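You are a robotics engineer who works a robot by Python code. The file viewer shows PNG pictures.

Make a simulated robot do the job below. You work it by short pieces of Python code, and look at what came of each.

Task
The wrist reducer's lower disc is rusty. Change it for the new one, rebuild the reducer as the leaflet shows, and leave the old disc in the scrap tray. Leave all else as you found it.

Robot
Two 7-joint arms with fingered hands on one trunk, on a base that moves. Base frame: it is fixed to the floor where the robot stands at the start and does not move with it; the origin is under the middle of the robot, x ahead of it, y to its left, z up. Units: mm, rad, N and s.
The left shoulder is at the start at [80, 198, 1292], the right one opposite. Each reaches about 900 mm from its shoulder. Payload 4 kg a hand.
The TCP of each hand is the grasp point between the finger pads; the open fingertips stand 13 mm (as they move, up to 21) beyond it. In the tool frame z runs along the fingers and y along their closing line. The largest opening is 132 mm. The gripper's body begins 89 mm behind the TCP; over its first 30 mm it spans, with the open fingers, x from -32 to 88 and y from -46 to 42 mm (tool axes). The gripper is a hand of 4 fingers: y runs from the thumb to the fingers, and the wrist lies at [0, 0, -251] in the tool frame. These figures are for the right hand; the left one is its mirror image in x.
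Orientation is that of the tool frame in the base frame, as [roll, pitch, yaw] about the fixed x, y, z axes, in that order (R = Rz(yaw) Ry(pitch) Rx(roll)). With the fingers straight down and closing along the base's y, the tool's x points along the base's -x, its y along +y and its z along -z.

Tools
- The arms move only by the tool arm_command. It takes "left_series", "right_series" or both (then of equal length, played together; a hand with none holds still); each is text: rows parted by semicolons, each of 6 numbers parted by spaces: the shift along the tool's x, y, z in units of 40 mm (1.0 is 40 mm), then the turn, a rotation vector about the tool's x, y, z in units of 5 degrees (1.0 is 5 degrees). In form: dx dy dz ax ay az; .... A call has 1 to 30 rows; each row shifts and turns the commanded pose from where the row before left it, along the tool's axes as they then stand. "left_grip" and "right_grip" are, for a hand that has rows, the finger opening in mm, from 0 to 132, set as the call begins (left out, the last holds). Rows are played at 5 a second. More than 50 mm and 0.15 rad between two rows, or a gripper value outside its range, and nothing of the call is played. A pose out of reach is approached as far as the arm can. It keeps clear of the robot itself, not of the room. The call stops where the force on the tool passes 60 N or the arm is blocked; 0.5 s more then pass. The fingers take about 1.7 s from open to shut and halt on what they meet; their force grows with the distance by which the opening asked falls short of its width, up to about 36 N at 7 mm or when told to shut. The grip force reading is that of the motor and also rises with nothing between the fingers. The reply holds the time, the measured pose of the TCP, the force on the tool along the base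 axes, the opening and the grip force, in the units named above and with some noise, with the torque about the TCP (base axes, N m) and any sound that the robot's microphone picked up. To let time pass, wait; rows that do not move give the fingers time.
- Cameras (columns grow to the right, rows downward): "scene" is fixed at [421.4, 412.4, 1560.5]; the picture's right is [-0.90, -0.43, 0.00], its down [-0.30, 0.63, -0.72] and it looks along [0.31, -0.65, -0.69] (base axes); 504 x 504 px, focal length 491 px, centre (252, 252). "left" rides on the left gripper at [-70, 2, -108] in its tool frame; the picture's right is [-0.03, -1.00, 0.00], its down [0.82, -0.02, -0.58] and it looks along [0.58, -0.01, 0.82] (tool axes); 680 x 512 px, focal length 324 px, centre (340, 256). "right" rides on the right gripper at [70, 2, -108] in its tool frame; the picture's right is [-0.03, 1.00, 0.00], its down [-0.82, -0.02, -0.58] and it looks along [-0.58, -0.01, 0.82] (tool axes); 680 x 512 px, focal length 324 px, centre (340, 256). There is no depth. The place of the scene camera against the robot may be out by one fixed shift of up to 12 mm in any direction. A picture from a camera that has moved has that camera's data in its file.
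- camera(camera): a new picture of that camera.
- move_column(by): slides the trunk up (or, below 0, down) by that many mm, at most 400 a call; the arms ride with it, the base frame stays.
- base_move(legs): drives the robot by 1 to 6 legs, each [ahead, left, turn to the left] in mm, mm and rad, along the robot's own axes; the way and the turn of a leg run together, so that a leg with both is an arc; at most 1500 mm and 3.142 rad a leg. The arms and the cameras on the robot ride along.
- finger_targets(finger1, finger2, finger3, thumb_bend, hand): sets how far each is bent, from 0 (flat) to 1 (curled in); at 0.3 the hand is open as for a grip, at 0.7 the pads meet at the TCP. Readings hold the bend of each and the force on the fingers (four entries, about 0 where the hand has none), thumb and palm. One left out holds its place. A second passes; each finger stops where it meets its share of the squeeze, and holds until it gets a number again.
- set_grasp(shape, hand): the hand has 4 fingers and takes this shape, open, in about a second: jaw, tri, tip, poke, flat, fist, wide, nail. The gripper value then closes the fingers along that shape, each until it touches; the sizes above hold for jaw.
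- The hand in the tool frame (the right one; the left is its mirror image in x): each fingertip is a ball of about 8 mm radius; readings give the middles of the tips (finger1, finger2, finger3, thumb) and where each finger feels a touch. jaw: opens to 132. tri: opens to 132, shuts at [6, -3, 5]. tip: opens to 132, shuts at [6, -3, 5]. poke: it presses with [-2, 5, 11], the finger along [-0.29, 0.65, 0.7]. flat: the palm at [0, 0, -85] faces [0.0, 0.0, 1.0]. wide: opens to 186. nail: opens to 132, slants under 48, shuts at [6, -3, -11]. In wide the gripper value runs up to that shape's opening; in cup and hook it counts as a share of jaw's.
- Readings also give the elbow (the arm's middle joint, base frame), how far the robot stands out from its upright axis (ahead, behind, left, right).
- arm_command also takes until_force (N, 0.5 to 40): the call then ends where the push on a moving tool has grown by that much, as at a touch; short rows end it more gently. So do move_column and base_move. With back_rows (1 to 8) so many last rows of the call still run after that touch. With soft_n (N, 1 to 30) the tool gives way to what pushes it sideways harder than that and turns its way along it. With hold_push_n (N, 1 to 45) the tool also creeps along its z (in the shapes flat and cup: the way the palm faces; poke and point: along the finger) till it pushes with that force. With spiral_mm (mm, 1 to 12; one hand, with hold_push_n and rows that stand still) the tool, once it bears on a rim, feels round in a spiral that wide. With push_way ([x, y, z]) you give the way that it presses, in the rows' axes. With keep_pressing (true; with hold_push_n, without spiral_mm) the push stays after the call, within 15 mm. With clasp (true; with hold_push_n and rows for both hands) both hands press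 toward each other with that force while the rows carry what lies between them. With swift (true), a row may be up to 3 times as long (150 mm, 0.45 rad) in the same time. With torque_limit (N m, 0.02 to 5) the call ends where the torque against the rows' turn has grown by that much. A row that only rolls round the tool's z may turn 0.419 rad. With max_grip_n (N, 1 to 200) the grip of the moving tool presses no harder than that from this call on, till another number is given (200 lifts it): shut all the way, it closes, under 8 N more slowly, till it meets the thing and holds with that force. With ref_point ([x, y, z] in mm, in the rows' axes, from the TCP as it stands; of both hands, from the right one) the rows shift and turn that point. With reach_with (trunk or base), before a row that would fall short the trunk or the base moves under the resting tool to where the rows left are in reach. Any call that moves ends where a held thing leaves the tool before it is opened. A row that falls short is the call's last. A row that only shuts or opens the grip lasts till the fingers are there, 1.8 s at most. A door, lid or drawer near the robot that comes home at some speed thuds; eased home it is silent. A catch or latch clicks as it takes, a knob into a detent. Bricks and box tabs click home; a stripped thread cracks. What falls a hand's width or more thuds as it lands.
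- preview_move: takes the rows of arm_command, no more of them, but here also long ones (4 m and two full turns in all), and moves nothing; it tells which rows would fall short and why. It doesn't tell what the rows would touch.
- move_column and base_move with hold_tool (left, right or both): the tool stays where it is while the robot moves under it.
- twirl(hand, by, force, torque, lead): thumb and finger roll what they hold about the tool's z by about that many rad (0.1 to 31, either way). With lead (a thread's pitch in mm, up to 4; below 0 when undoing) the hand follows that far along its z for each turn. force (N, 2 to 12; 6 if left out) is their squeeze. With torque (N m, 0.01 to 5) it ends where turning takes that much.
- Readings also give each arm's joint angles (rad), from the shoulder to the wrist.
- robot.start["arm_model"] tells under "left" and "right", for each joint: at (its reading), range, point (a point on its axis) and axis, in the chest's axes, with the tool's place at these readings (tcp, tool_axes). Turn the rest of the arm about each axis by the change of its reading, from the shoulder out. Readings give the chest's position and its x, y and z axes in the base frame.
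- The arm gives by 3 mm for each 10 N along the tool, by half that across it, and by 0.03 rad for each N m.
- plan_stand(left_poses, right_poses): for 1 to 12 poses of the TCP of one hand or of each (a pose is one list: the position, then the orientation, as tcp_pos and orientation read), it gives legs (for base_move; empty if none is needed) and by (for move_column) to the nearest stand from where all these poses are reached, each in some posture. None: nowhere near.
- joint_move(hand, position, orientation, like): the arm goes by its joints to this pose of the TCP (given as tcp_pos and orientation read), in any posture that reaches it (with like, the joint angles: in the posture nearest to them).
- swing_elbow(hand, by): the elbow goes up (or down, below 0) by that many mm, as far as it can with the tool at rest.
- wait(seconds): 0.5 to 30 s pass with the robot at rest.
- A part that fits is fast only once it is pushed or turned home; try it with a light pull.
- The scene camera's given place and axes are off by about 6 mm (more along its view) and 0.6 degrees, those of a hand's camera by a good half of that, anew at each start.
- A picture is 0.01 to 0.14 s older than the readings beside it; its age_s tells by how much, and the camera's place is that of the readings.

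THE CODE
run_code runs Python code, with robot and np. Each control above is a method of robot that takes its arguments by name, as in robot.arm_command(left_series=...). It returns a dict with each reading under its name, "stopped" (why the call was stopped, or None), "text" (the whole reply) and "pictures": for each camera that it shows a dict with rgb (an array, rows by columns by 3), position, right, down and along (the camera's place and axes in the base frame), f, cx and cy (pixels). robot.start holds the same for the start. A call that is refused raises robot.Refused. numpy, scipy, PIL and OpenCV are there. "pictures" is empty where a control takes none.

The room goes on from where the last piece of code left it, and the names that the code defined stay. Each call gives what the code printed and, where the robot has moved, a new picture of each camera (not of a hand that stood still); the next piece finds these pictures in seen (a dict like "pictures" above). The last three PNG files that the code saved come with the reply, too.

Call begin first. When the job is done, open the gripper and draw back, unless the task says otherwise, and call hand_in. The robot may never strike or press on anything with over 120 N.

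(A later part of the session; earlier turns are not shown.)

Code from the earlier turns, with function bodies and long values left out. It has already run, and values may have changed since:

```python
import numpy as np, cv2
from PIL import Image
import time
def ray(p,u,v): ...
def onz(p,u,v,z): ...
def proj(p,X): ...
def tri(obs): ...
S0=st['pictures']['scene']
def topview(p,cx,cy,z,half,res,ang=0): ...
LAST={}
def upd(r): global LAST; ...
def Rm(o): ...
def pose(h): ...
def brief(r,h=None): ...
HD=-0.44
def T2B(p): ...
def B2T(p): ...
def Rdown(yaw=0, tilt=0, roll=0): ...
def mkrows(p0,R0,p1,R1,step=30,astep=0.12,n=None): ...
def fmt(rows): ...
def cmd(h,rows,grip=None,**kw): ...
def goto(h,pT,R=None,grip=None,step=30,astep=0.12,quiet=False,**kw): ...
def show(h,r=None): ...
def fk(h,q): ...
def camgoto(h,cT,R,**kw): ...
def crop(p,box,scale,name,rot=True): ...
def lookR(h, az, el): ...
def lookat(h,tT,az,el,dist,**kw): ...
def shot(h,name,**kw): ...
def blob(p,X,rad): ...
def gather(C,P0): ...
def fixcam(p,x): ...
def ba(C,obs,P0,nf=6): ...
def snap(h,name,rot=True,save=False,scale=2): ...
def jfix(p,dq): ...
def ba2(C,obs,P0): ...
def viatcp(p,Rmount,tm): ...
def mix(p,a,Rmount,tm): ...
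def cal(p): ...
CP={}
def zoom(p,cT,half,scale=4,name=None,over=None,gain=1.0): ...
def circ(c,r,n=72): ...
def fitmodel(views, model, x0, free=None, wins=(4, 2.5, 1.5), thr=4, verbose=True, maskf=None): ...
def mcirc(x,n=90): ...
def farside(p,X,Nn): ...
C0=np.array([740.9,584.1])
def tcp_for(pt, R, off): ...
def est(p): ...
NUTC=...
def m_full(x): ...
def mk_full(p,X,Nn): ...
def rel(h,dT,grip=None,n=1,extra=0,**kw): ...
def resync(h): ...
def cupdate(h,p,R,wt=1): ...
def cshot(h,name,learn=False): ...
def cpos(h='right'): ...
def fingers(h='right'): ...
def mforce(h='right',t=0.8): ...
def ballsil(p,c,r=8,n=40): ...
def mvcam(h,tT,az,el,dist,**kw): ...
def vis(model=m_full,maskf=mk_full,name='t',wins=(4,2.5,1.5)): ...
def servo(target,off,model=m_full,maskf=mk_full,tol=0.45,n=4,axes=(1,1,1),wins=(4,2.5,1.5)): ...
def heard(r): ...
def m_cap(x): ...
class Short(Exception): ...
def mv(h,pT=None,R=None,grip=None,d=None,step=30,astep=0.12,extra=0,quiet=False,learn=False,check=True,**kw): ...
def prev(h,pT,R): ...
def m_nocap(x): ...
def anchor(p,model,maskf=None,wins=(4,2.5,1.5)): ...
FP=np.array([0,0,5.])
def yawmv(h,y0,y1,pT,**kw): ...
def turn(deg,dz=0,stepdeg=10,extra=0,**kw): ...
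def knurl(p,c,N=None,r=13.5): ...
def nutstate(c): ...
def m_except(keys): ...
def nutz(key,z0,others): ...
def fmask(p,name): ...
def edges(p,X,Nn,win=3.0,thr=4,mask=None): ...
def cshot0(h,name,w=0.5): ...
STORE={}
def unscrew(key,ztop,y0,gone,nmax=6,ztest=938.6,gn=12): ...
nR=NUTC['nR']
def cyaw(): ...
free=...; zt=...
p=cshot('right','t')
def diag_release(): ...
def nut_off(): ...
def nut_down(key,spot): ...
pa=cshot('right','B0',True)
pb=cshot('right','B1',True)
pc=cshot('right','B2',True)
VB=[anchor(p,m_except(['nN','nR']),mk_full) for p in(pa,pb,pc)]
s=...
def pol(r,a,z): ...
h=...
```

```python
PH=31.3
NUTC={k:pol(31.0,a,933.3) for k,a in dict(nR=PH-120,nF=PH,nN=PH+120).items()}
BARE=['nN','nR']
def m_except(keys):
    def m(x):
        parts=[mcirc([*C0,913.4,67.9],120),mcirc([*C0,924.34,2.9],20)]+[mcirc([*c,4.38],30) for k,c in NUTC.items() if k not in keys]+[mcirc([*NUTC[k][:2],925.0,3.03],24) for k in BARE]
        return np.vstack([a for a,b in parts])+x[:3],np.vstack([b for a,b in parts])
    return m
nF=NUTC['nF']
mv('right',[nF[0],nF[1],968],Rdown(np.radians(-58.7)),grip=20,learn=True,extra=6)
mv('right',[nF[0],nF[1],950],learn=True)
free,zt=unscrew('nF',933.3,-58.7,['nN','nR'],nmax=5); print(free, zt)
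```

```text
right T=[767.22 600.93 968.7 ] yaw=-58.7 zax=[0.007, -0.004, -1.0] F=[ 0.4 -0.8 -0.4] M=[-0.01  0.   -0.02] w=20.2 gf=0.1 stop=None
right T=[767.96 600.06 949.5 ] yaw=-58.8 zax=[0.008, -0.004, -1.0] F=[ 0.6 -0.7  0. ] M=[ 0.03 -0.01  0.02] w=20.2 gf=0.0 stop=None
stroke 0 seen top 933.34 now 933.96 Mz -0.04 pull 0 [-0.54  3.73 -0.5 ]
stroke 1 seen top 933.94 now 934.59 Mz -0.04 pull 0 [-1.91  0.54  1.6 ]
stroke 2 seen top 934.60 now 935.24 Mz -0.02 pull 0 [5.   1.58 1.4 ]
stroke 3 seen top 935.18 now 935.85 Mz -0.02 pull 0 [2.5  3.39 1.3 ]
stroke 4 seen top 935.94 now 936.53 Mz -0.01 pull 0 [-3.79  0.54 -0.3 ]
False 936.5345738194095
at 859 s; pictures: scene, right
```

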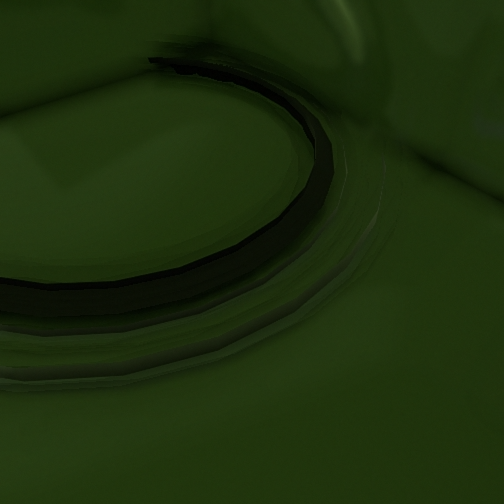

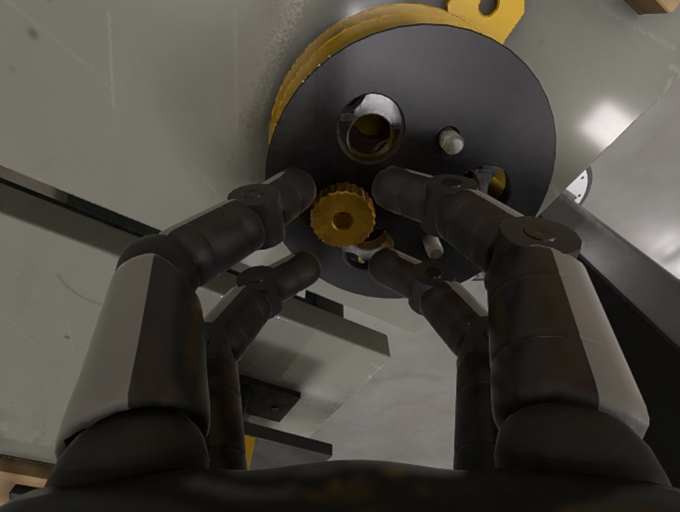

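```python
free,zt=unscrew('nF',zt,-58.7,['nN','nR'],nmax=6,ztest=938.2); print(free, zt)
if free:
    nut_off();nut_down('nF',[795,355])
```

```text
stroke 0 seen top 936.51 now 937.16 Mz -0.05 pull 0 [0.63 0.3  0.4 ]
stroke 1 seen top 937.04 now 937.74 Mz -0.02 pull 0 [0.97 3.33 1.1 ]
stroke 2 seen top 937.75 now 938.38 Mz -0.07 pull 2 [ 2.29 -0.01 -4.91]
stroke 3 seen top 938.44 now 939.05 Mz -0.03 pull 4 [ 0.49 -0.3  -0.72]
True 943.0503696517951
weight [-0.34 -0.22 -0.32]
!! pose off command by [-0.4   0.93 -5.15]
  STOP: stopped in row 5 (right hand): the force on the tool changed by as much as was asked; the commanded pose now l
right T=[794.27 354.7  889.9 ] yaw=-0.1 zax=[-0.003, 0.001, -1.0] F=[-0.3  0.1  1.1] M=[0.02 0.02 0.01] w=0.0 gf=11.8 stop=None
[-0.1   0.29  0.18] [794.47 354.9  889.23]
  w 4.6 gf 3.2 ff [0.0, 3.2, 0.0, 0.0, 3.2, 0.0] tips [[17.7, 21.3, 5.4], [-18.1, 3.3, 2.6], [-18.4, -21.2, 4.4], [18.3, 1.2, 1.9]]
  w 32.0 gf 0.0 ff [0.0, 0.0, 0.0, 0.0, 0.1, 0.0] tips [[18.1, 23.7, 4.9], [-18.3, 18.8, 5.0], [-17.8, -24.0, 5.7], [19.4, -21.8, 5.7]]
  w 33.0 gf 0.1 ff [0.0, 0.1, 0.0, 0.1, 0.0, 0.0] tips [[18.1, 23.7, 4.9], [-18.4, 24.1, 4.5], [-17.8, -24.0, 5.7], [18.2, -23.6, 4.9]]
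fit [793.17 354.26 890.     4.38] n [72, 85] of 90 med|r| 0.42
at 951 s; pictures: scene, right, a.png
```

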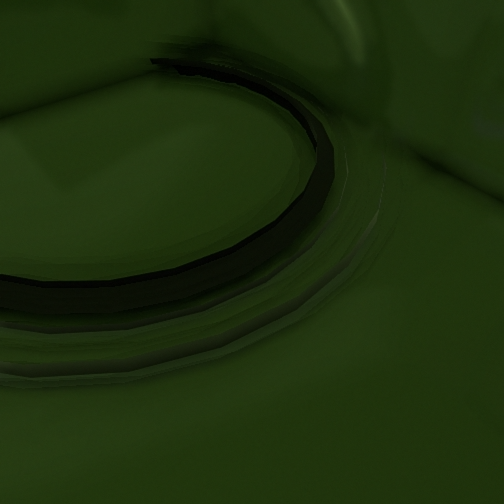

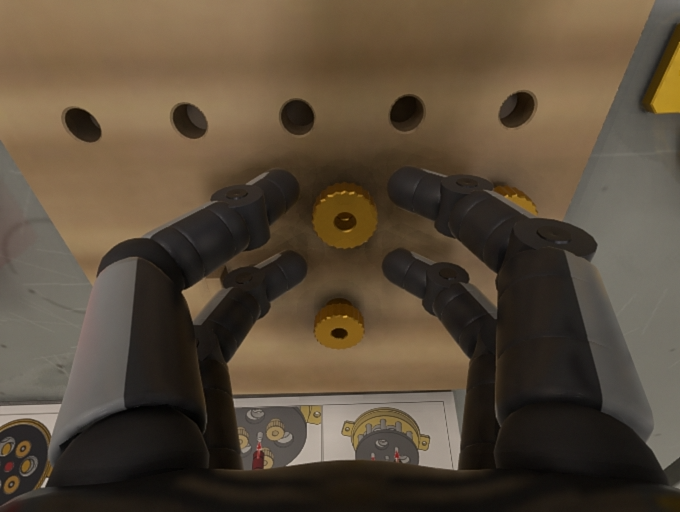

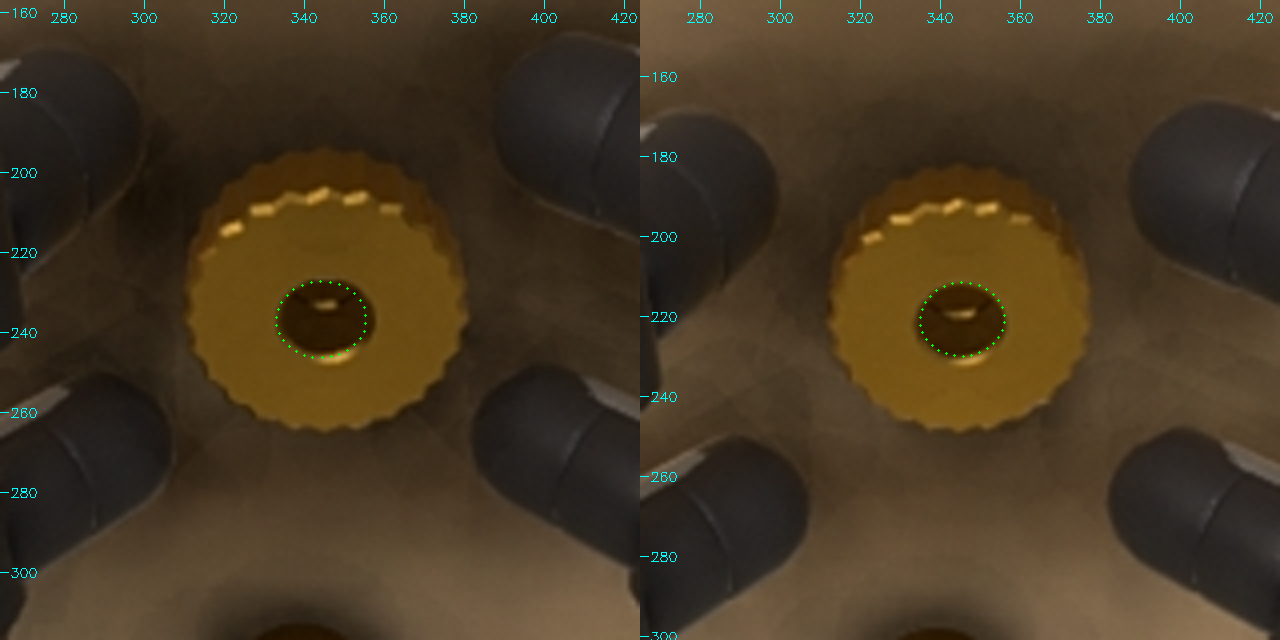

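```python
mv('right',d=[0,0,80],quiet=True)
upd(robot.set_grasp(shape='wide',hand='right'))
mv('right',[700,520,1000],Rdown(0),quiet=True)
for g in(186,160,145,130,115,100,85):
    mv('right',grip=g,extra=3,quiet=True);print(g,LAST['right_width'],LAST['right_fingertips'])
mv('right',grip=186,extra=3,quiet=True)
BARE=['nN','nR','nF']
LOW=[]
for az,el in[(0,25),(0,14),(-30,14)]:
    r=mvcam('right',[*C0,895],az,el,215,learn=True)
    if r: LOW.append(cshot('right','low%d_%d'%(az,el),True))
for n,(u,v,z) in dict(A1=(307,175,879),A2=(333,162,879),B1=(378,189,879),B2=(393,180,879),new=(343.5,202.5,888)).items(): print(n,B2T(onz(S0,u,v,z)))
LOWa=[anchor(p,m_except(BARE),mk_full) for p in LOW]
for n,p in zip('abc',LOWa): zoom(p,[*C0,890],150,4,n,gain=1.6,over=[(m_except(BARE)(np.zeros(3))[0],(0,255,0))])
```

```text
186 185.8 [[18.6, 101.8, -12.9], [-17.6, 101.4, -12.8], [-17.2, -102.1, -12.1], [18.8, -100.6, -13.8]]
160 159.6 [[18.8, 87.9, -3.9], [-17.7, 87.9, -4.1], [-18.2, -86.4, -3.3], [19.1, -88.0, -4.3]]
145 140.6 [[17.5, 80.0, 2.3], [-18.4, 81.3, 0.0], [-18.2, -80.0, 2.7], [18.4, -81.2, 2.2]]
130 131.3 [[18.0, 72.9, 4.7], [-17.9, 72.5, 4.6], [-18.2, -72.6, 4.9], [18.5, -72.9, 6.5]]
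115 113.7 [[18.4, 64.5, 4.7], [-18.0, 65.3, 4.9], [-18.8, -64.9, 4.7], [19.5, -65.9, 5.7]]
100 98.8 [[17.4, 57.3, 6.6], [-18.4, 57.8, 5.7], [-18.3, -58.4, 6.1], [18.7, -58.1, 4.6]]
85 85.0 [[18.3, 49.7, 6.6], [-17.9, 50.5, 6.0], [-18.0, -50.5, 5.4], [18.9, -51.4, 4.7]]
right T=[658.23 581.45 925.9 ] yaw=0.1 zax=[0.498, 0.004, -0.867] F=[-0.2  1.   0.5] M=[-0.01  0.03 -0.05] w=185.9 gf=0.0 stop=None
right T=[655.99 581.06 910.  ] yaw=-0.0 zax=[0.65, -0.004, -0.76] F=[-0.3 -0.6 -0.7] M=[-0.04 -0.03  0.  ] w=185.9 gf=0.1 stop=None
NOT MOVED [666.19 624.93 910.78] right hand would fall short: row 12, 14, 15 (row 12: the arm would meet the other arm; short by 3.0 mm and 0.035 rad; the last pose is in reach with the trunk moved by -100.0 mm; with reach_with the robot looks for a place from which the rows are in reach)
right fingertips at the last pose, as now b
A1 [ 874.64 -161.71  879.  ]
A2 [ 874.04 -249.68  879.  ]
B1 [ 731.12 -250.09  879.  ]
B2 [ 731.98 -304.77  879.  ]
new [ 739.67 -142.37  888.  ]
anchor [ 0.18 -0.61  0.68]
anchor [ 0.79 -0.87  1.12]
at 973 s; pictures: scene, right, a.png, b.png
```

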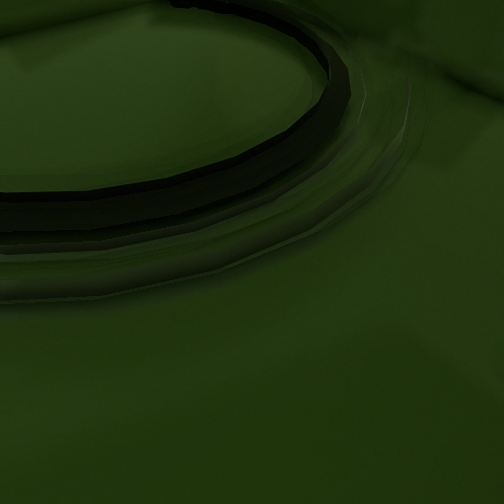

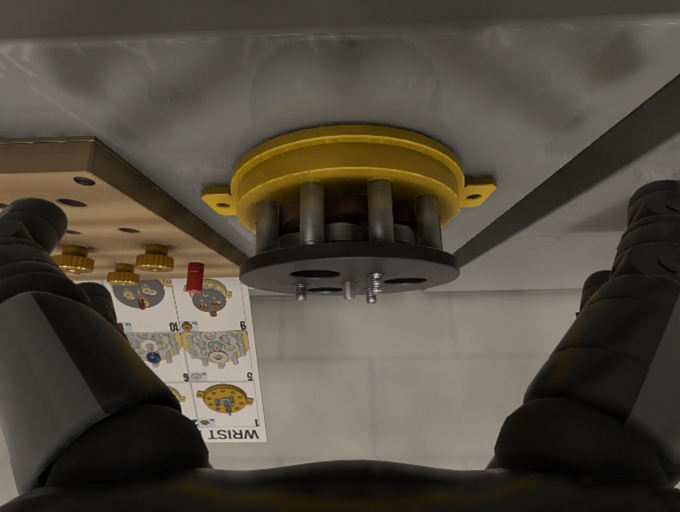

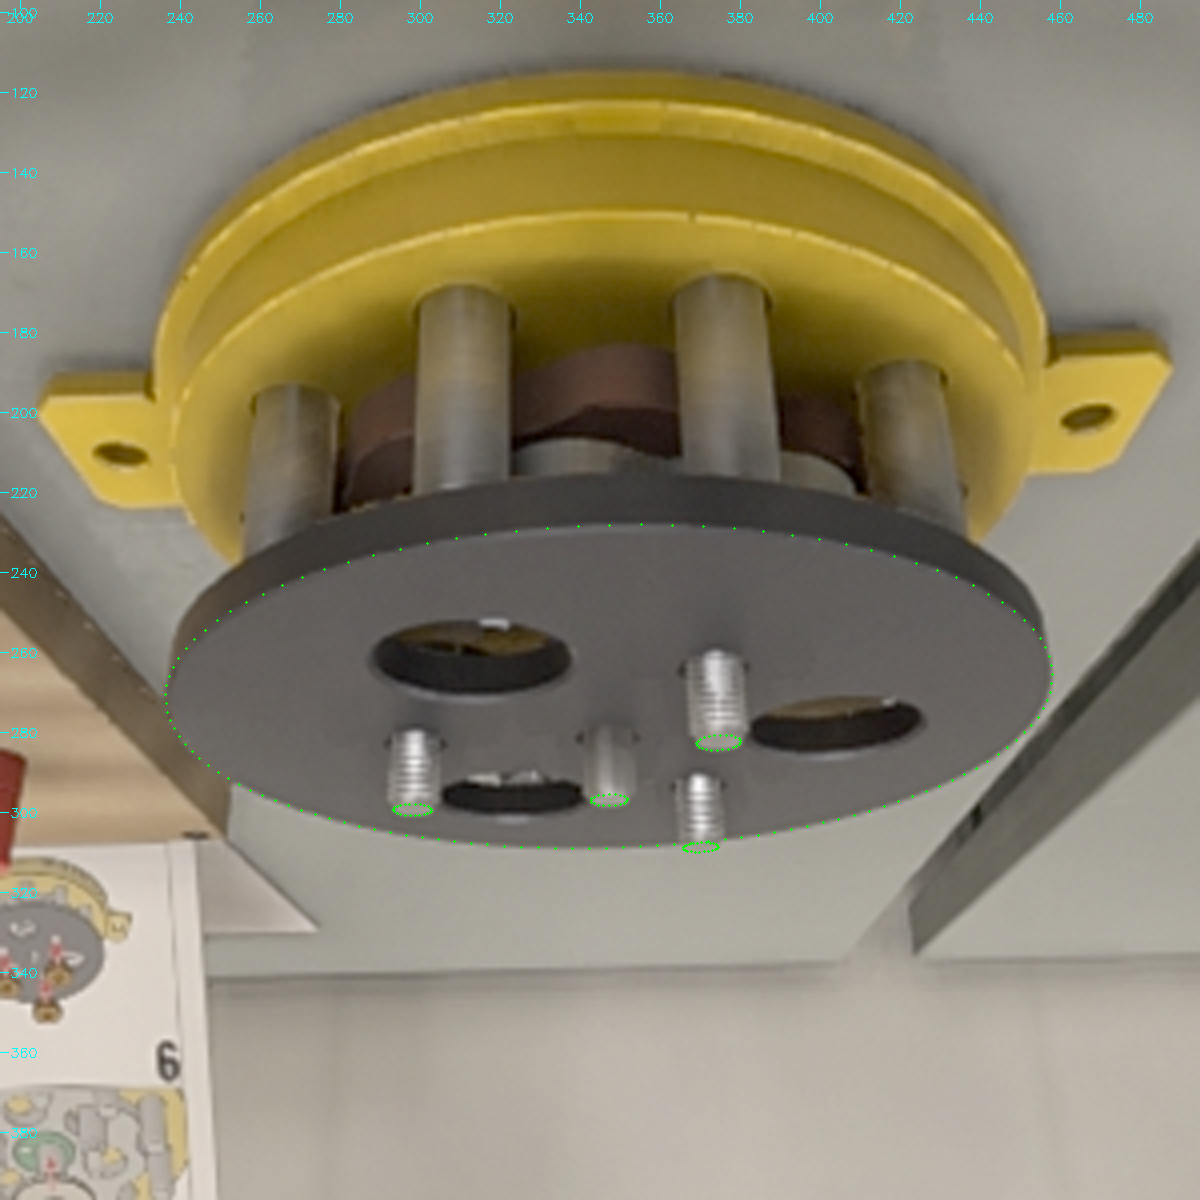

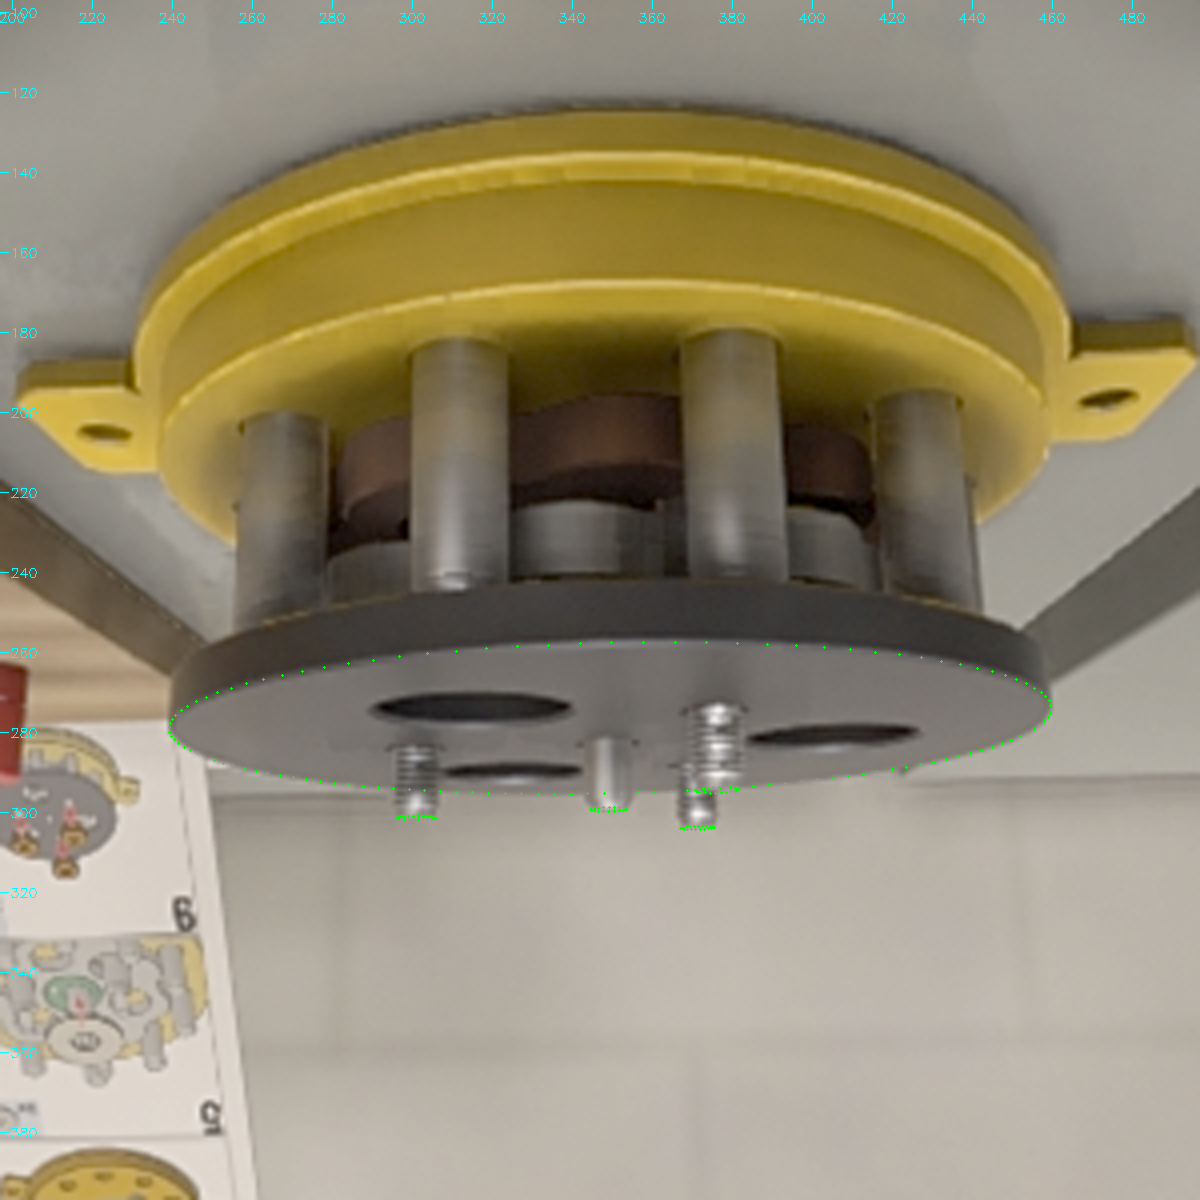

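```python
def nearside(p,X,Nn,c=-0.3):
    d=(X-p['position'])[:,:2];d/=np.linalg.norm(d,axis=1)[:,None];return (d*Nn[:,:2]).sum(1)<c
VA=[anchor(CP[k],m_full,mk_full) for k in['A_0','A_60','A_m60']]
hs=fitmodel(LOWa+VA,mcirc,[*C0,872,72],free=[2,3],wins=(5,3,1.5),maskf=nearside)
fl=fitmodel(LOWa+VA,mcirc,[*C0,856,77],free=[2,3],wins=(4,2,1.5),maskf=nearside)
cb=fitmodel(LOWa,mcirc,[*C0,906.4,68],free=[2],wins=(4,2,1.5),maskf=nearside)
for a in(PH+60,PH+240):
    h=fitmodel(LOWa+VA,mcirc,[*pol(87,a,856),4],wins=(5,3,1.5));d=h[:2]-C0;print(np.hypot(*d),np.degrees(np.arctan2(d[1],d[0])))
zoom(LOWa[1],[*C0,890],150,4,'a',gain=1.6,over=[(mcirc(f)[0],(0,255,0)) for f in(hs,fl,cb,h)])
mv('right',[650,584,960],Rdown(0,np.radians(25)),quiet=True)
mv('right',[*C0,965],Rdown(np.radians(1.3)),grip=152,learn=True)
p,e,R,x=servo([*C0,958],FP,m_except(BARE),n=2);fingers()
```

```text
anchor [ 1.17  0.01 -0.26]
anchor [-0.15 -0.11  0.17]
anchor [-0.03  0.07 -0.25]
fit [740.9  584.1  870.32  71.14] n [26, 27, 20, 18, 22] of 90 med|r| 0.21
fit [740.9  584.1  857.16  76.33] n [25, 26, 9, 9, 15] of 90 med|r| 0.37
fit [740.9  584.1  906.46  68.  ] n [24, 20] of 90 med|r| 0.49
fit [738.79 670.66 856.61   4.38] n [90, 90, 90, 45, 90] of 90 med|r| 0.20
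86.58539054714633 91.39803148249669
fit [742.55 497.53 856.76   4.42] n [90, 90, 65, 88, 29] of 90 med|r| 0.31
86.58119952500111 -88.91022870962121
right T=[741.89 583.36 963.5 ] yaw=1.1 zax=[0.003, -0.003, -1.0] F=[0.2 0.7 1.2] M=[ 0.02 -0.02 -0.01] w=149.9 gf=0.0 stop=None
  servo at [741.77 584.25 959.4 ] err [-0.87 -0.15 -1.4 ] off [-0.19  0.02 -1.34]
  servo at [740.89 584.29 958.23] err [ 0.01 -0.19 -0.23] off [-0.05 -0.32  0.52]
  w 151.6 gf 0.1 ff [0.0, 0.0, 0.0, 0.0, 0.0, 0.0] tips [[17.7, 83.6, 0.1], [-18.0, 83.1, 0.7], [-17.4, -82.2, -0.4], [19.3, -83.3, -1.1]]
at 978 s; pictures: scene, right, a.png
```

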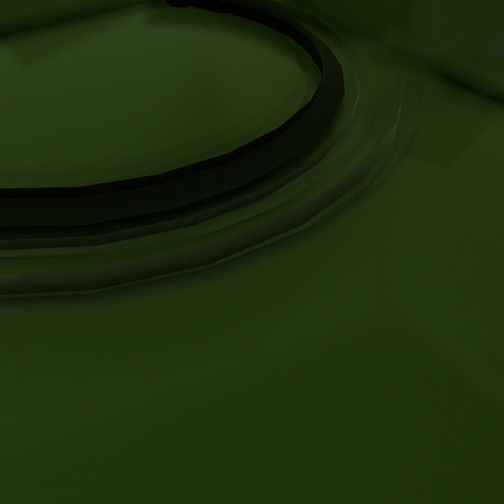

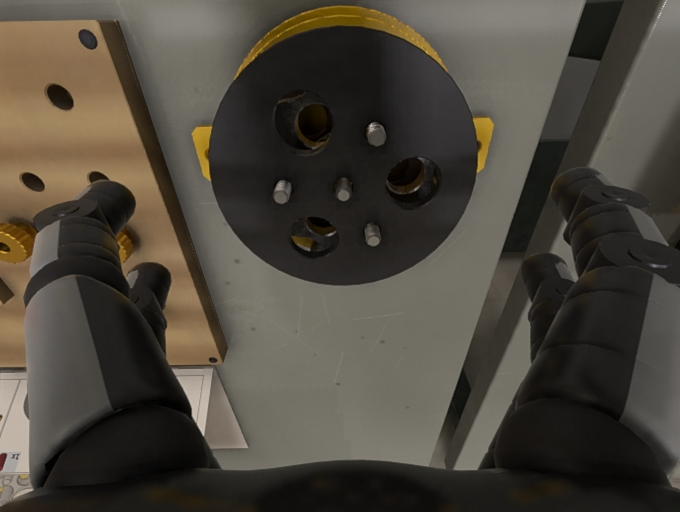

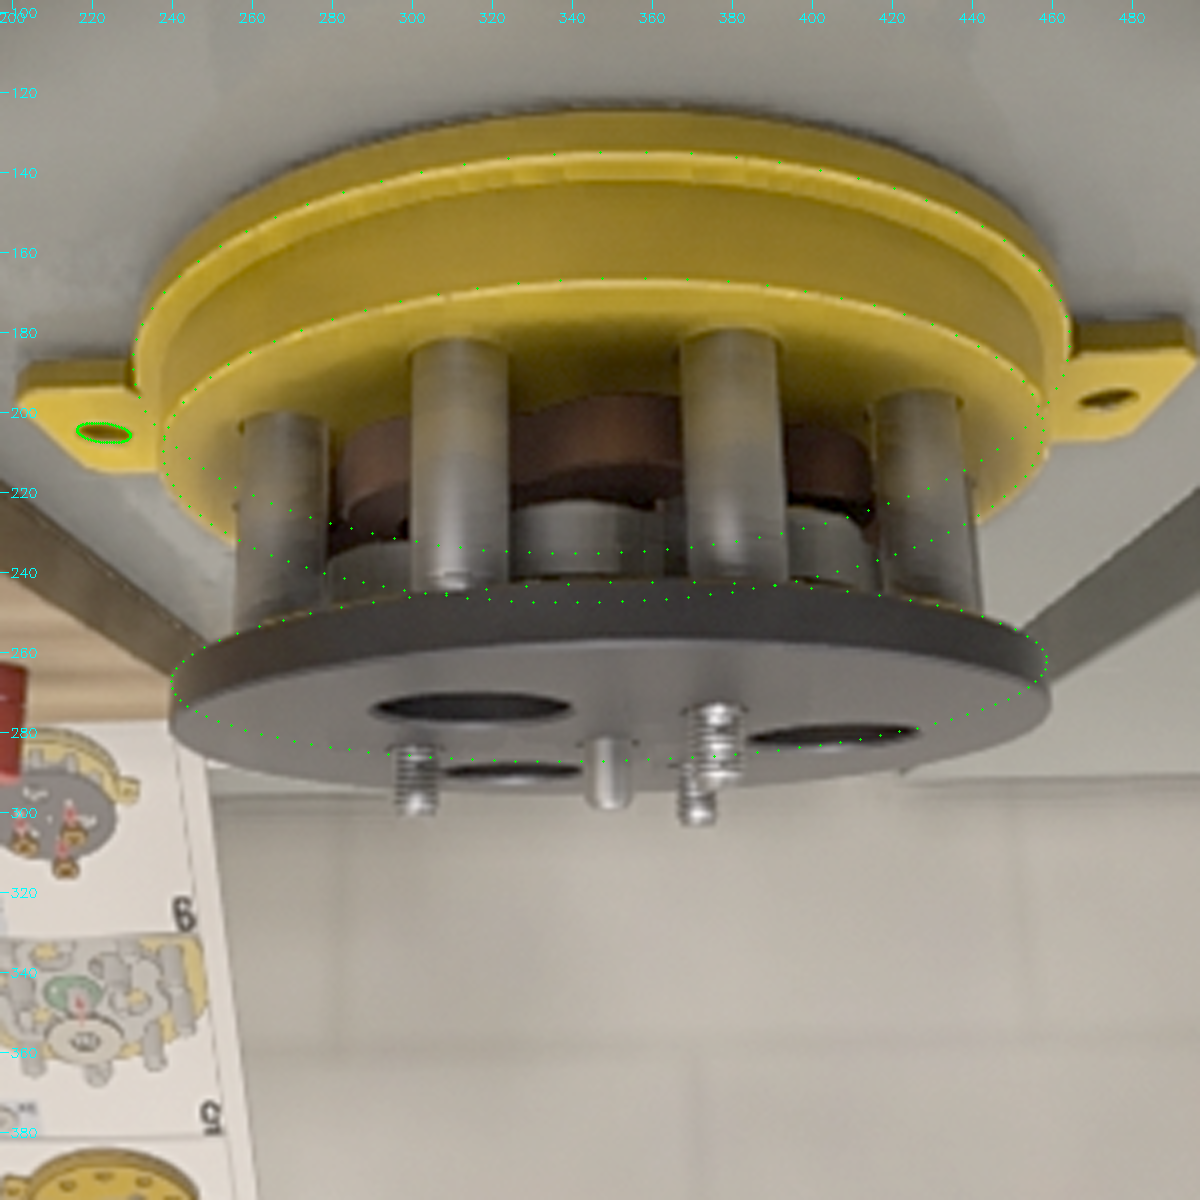

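```python
r=mv('right',d=[0,0,909.6-958.2+10],step=8,quiet=True)
p,e,R,x=servo([*C0,919.6],FP,m_except(BARE),n=2)
r=mv('right',d=[0,0,909.6-(e+R@FP)[2]],step=2.5,until_force=3)
r=mv('right',grip=115,extra=4,max_grip_n=14);fingers();print(mforce())
p,e,R,x=vis(m_except(BARE),name='cov_grip');print(e+R@FP,np.degrees(np.arctan2(-R[1,0],-R[0,0])))
for i in range(4):
    r=mv('right',d=[0,0,1.5],quiet=True);print(mforce(t=0.5))
fingers()
```

```text
servo at [740.05 584.87 919.88] err [ 0.85 -0.77 -0.28] off [ 0.12 -1.6   0.95]
  servo at [741.12 583.64 919.28] err [-0.22  0.46  0.32] off [ 0.67 -0.59 -0.18]
right T=[741.49 583.73 913.8 ] yaw=1.1 zax=[0.003, -0.001, -1.0] F=[ 0.   0.  -0.6] M=[ 0.01 -0.    0.06] w=151.6 gf=0.0 stop=None
right T=[740.79 584.28 914.6 ] yaw=1.0 zax=[0.003, -0.001, -1.0] F=[0.5 2.4 0.9] M=[ 0.02 -0.   -0.04] w=125.9 gf=14.2 stop=None
  w 125.9 gf 14.2 ff [12.6, 12.0, 13.7, 0.0, 8.0, 0.0] tips [[18.5, 69.5, 5.4], [-17.8, 70.3, 6.6], [-18.1, -71.6, 6.1], [19.4, -72.3, 4.9]]
[-0.02  2.64  0.82]
[741.11 584.87 910.14] 1.0057206543055386
[-0.55  2.08 -2.2 ]
[-0.94  2.07 -3.79]
[-1.03  2.39 -3.16]
[ 0.88  1.26 -2.89]
  w 126.2 gf 13.9 ff [12.7, 12.3, 14.3, 0.0, 9.7, 0.0] tips [[17.5, 71.1, 6.3], [-17.6, 69.7, 5.4], [-18.1, -71.6, 6.1], [19.1, -70.7, 4.7]]
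at 989 s; pictures: scene, right
```

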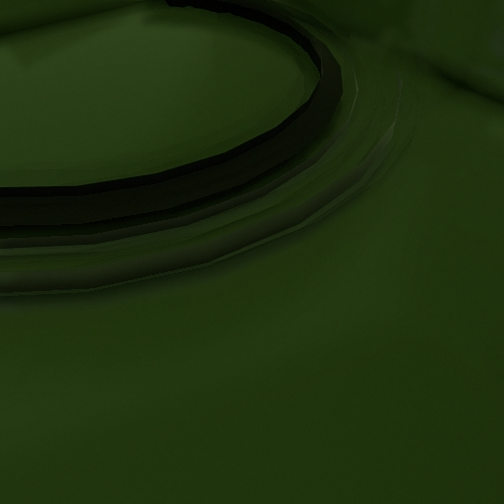

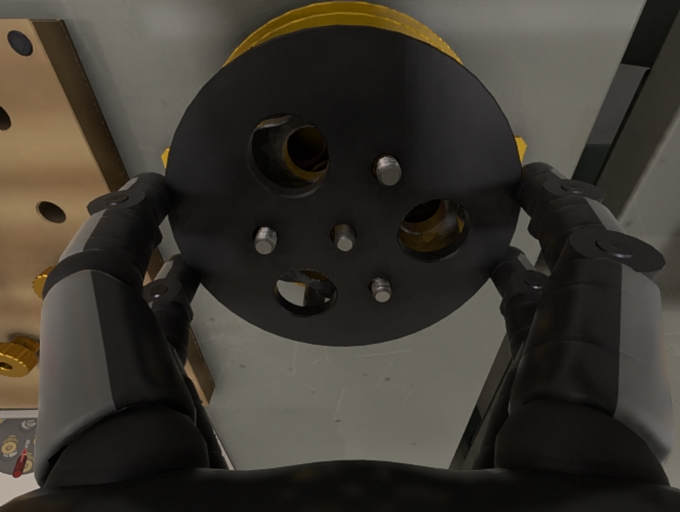

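```python
r=mv('right',d=[0,0,16],step=1.5,until_force=4);print(mforce())
assert not r['stopped']
p=cshot('right','cov_up1',True)
r=mv('right',d=[0,0,60],step=8);print(mforce());fingers()
p=cshot('right','cov_up2',True)
q=cshot('left','t2');zoom(q,[*C0,915],110,5,'b',gain=1.3);
```

```text
right T=[740.79 582.4  935.8 ] yaw=1.1 zax=[0.004, -0.001, -1.0] F=[-0.4  0.2 -2.1] M=[-0.   -0.02  0.01] w=125.6 gf=14.5 stop=None
[-0.16  0.04 -2.42]
right T=[741.19 582.26 997.7 ] yaw=1.1 zax=[0.002, -0.001, -1.0] F=[ 0.5 -0.2 -2.1] M=[-0.01 -0.02  0.03] w=126.3 gf=13.8 stop=None
[-0.13 -0.15 -2.77]
  w 126.3 gf 14.1 ff [13.6, 11.5, 14.5, 0.0, 11.2, 0.0] tips [[18.2, 71.6, 4.4], [-17.6, 69.7, 5.4], [-18.4, -69.5, 6.5], [17.9, -71.2, 5.8]]
at 997 s; pictures: scene, right, b.png
```

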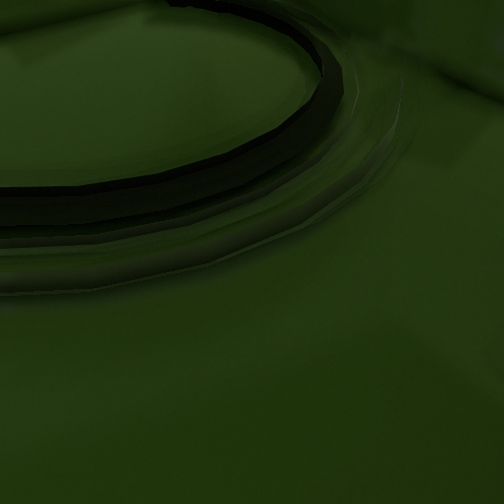

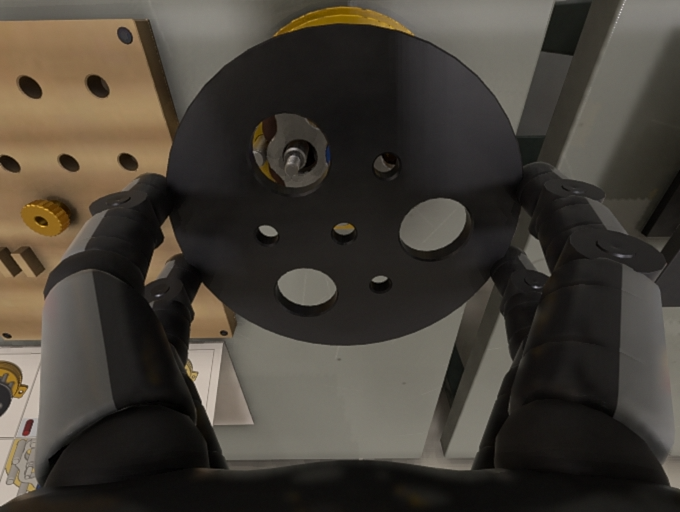

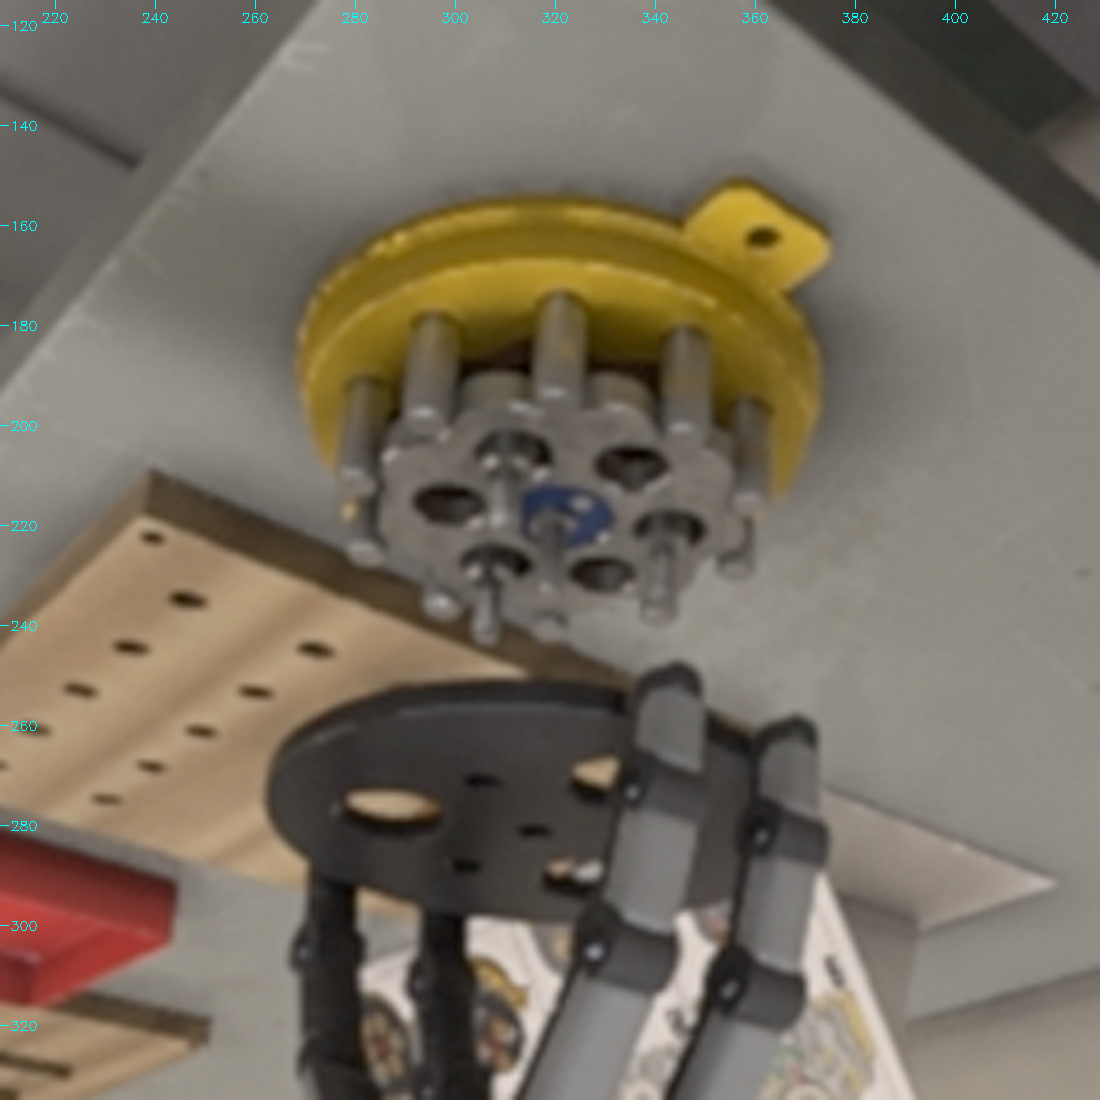

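```python
def base_to(u,w):
    x,y,hd=LAST['robot x, y, heading'];c=np.array(LAST['chest position'][:2])
    tgt=T2B([u,w,0])[:2]-c
    ah=tgt@[np.cos(hd),np.sin(hd)];lf=tgt@[-np.sin(hd),np.cos(hd)]
    r=upd(robot.base_move(legs=[[float(ah),float(lf),float(HD-hd) if abs(HD-hd)>0.015 else 0.0]]))
    upd(robot.wait(seconds=2.5));resync('right');resync('left')
    print('base',r['stopped'],heard(r),B2T(LAST['chest position']),LAST['robot x, y, heading'])
base_to(250,-10);show('right');fingers();print(mforce())
```

```text
base None [] [ 246.75  -13.49 1421.4 ] [218.6, -116.2, -0.46]
right T=[ 745.49 -134.48  997.4 ] yaw=0.3 zax=[0.004, -0.001, -1.0] F=[-0.1  0.4 -3. ] M=[0.02 0.03 0.  ] w=126.0 gf=14.4 stop=None
  w 126.0 gf 14.4 ff [13.4, 11.2, 14.3, 0.0, 11.1, 0.0] tips [[18.2, 71.6, 4.4], [-17.6, 69.7, 5.4], [-18.4, -69.5, 6.5], [18.0, -71.2, 5.8]]
[-0.08  0.1  -2.52]
at 1006 s; pictures: scene, right, left
```

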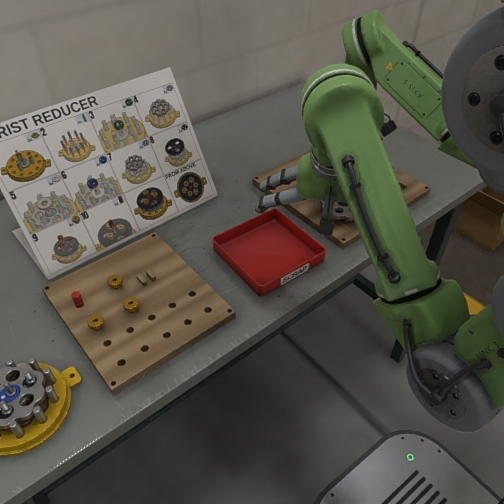

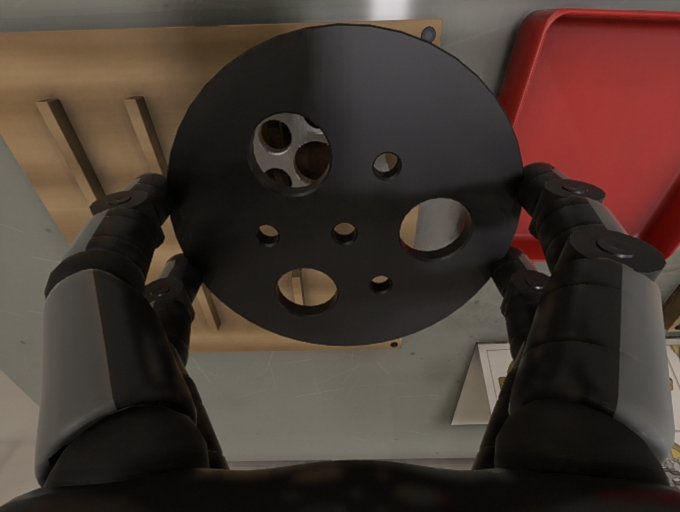

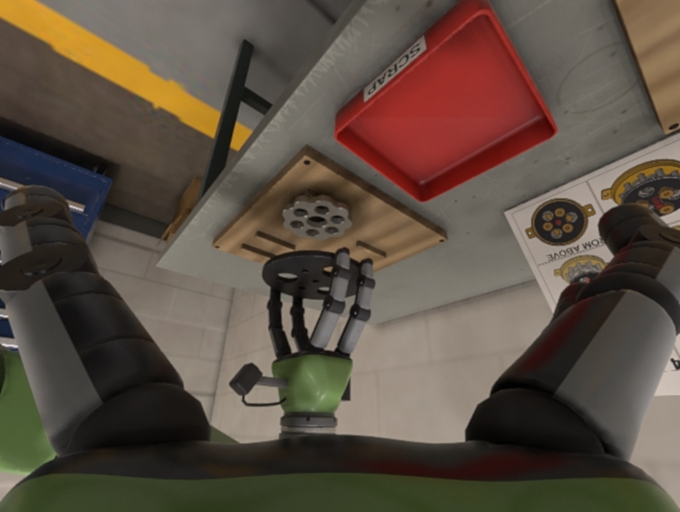

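```python
mv('right',[860,-50,1000],Rdown(np.radians(1.3)),step=15,learn=True);pa=cshot('right','rail1',True)
mv('right',[860,-360,1000],Rdown(np.radians(1.3)),step=20,learn=True);pb=cshot('right','rail2',True)
def ortho(p,c,z,half,res=0.4,name=None,grid=20,over=None,gain=1.0):
    im=topview(p,c[0],c[1],z,half,res);n=im.shape[0]
    if gain!=1: im=(255*(im/255.)**(1/gain)).astype(np.uint8)
    im=np.ascontiguousarray(im)
    px=lambda u,w:(int(round(n/2-(w-c[1])/res-0.5)),int(round(n/2-(u-c[0])/res-0.5)))
    if grid:
        for g in range(int((c[1]-half)//grid+1)*grid,int(c[1]+half),grid):
            x=px(0,g)[0];cv2.line(im,(x,0),(x,8),(0,255,255),1);cv2.putText(im,str(g),(x-16,22),0,0.4,(0,255,255),1)
        for g in range(int((c[0]-half)//grid+1)*grid,int(c[0]+half),grid):
            y=px(g,0)[1];cv2.line(im,(0,y),(8,y),(0,255,255),1);cv2.putText(im,str(g),(10,y+4),0,0.4,(0,255,255),1)
    for X,col in(over or []):
        for q in np.atleast_2d(X): cv2.circle(im,px(q[0],q[1]),1,col,-1)
    if name: Image.fromarray(im).save(name+'.png')
    return im
Image.fromarray(np.hstack([ortho(p,[830,-215],880,140) for p in(pa,pb)])).save('a.png')
```

```text
right T=[859.3  -48.95 999.6 ] yaw=1.3 zax=[-0.005, -0.001, -1.0] F=[-0.7  0.6 -2. ] M=[0.01 0.   0.02] w=126.1 gf=13.5 stop=None
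right T=[ 858.83 -359.98 1001.3 ] yaw=1.3 zax=[0.001, -0.001, -1.0] F=[-0.5  0.1 -2.6] M=[-0.   -0.04  0.04] w=126.2 gf=14.4 stop=None
at 1014 s; pictures: scene, right, a.png
```

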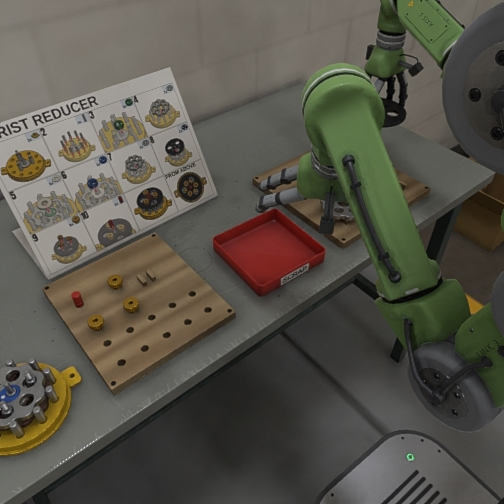

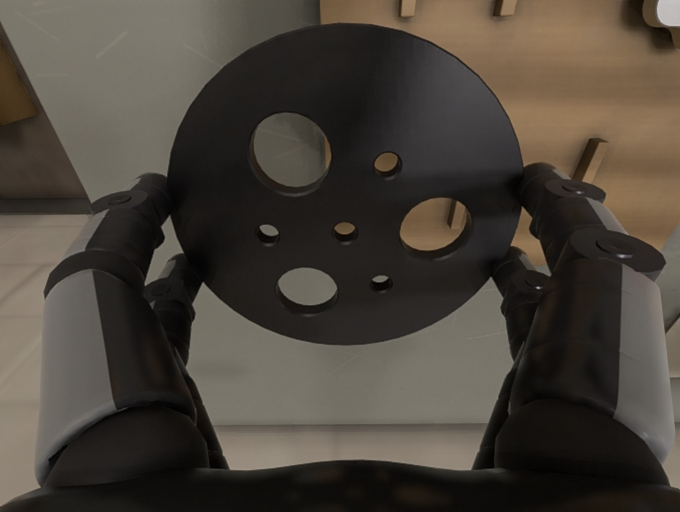

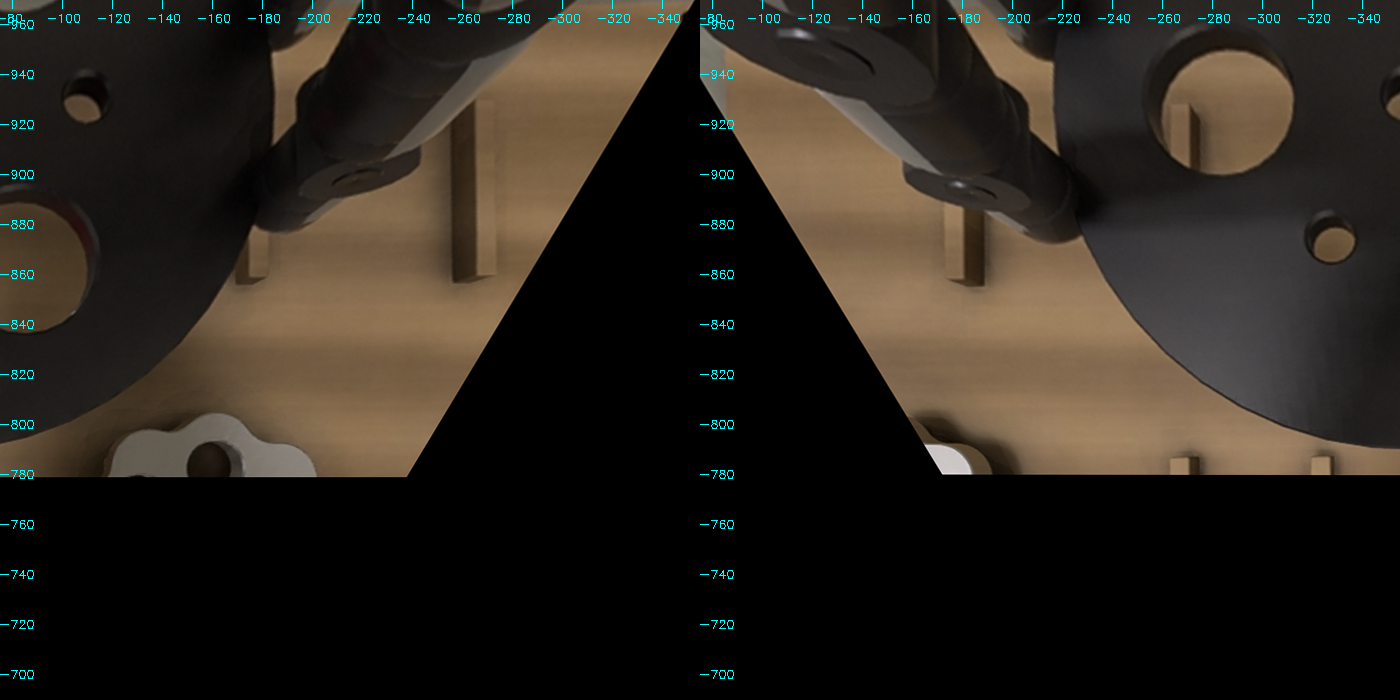

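```python
COVS=np.array([893.0,-223.])
mv('right',[*COVS,960],step=15,quiet=True)
mv('right',[*COVS,903],step=10,learn=True)
r=mv('right',d=[0,0,-20],step=1.2,until_force=3.0)
print(mforce(),cpos())
for i in range(3):
    f=mforce(t=0.5)
    if f[2]>0.3: break
    mv('right',d=[0,0,-0.7],quiet=True)
print(f,cpos());p=cshot('right','cov_down',True)
```

```text
right T=[ 891.96 -224.68  903.5 ] yaw=1.3 zax=[0.001, -0.001, -1.0] F=[ 0.2  1.3 -2.9] M=[0.   0.   0.01] w=126.2 gf=14.3 stop=None
  STOP: stopped in row 12 (right hand): the force on the tool changed by as much as was asked; the commanded pose now 
right T=[ 892.45 -222.68  892.  ] yaw=1.3 zax=[0.0, -0.002, -1.0] F=[ 0.1 -0.5 -1.3] M=[-0.1   0.06 -0.01] w=126.6 gf=14.2 stop=None
[-0.3   0.35 -1.13] [ 893.03 -223.05  892.59]
[ 0.81 -0.19 -0.44] [ 893.03 -223.05  890.49]
at 1027 s; pictures: scene, right
```

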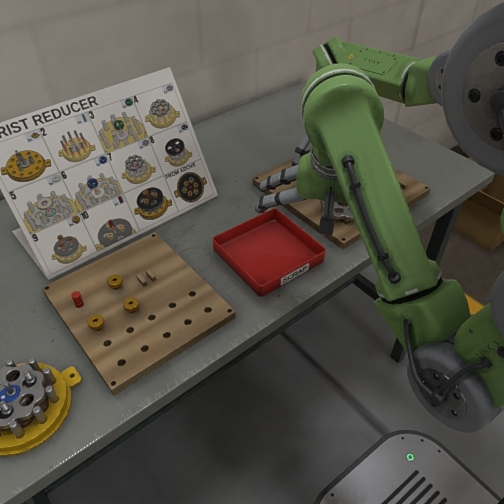

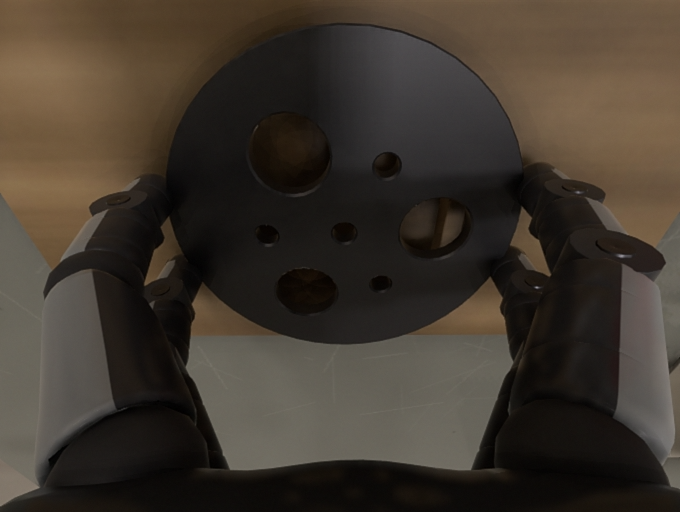

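```python
print(mforce())
mv('right',grip=152,extra=2,quiet=True);fingers()
mv('right',d=[0,0,40],step=8,quiet=True);pc0=cshot('right','cov_st',True)
mv('right',d=[0,0,60],grip=186,quiet=True)
ND=np.array([752,-160,890.])
NV=[]
for az,el,d in[(0,88,190),(0,52,190),(50,50,200),(-50,50,200)]:
    r=mvcam('right',ND,az,el,d,learn=True,quiet=True)
    if r: NV.append(cshot('right','new_%d_%d'%(az,el),True))
mv('right',[730,-260,980],Rdown(0),quiet=True);pr=cshot('right','rail3',True)
Image.fromarray(np.vstack([np.hstack([ortho(p,ND,892,70,0.25) for p in NV[:2]]),np.hstack([ortho(p,ND,892,70,0.25) for p in NV[2:]])])).save('a.png')
ortho(pr,[800,-230],882,170,0.35,'b');
```

```text
[0.12 0.36 0.31]
  w 150.3 gf 0.1 ff [0.1, 0.0, 0.0, 0.1, 0.0, 0.1] tips [[18.3, 84.0, 0.2], [-18.0, 84.2, 0.1], [-18.1, -83.8, 0.1], [19.2, -83.9, -1.7]]
at 1049 s; pictures: scene, right, a.png, b.png
```

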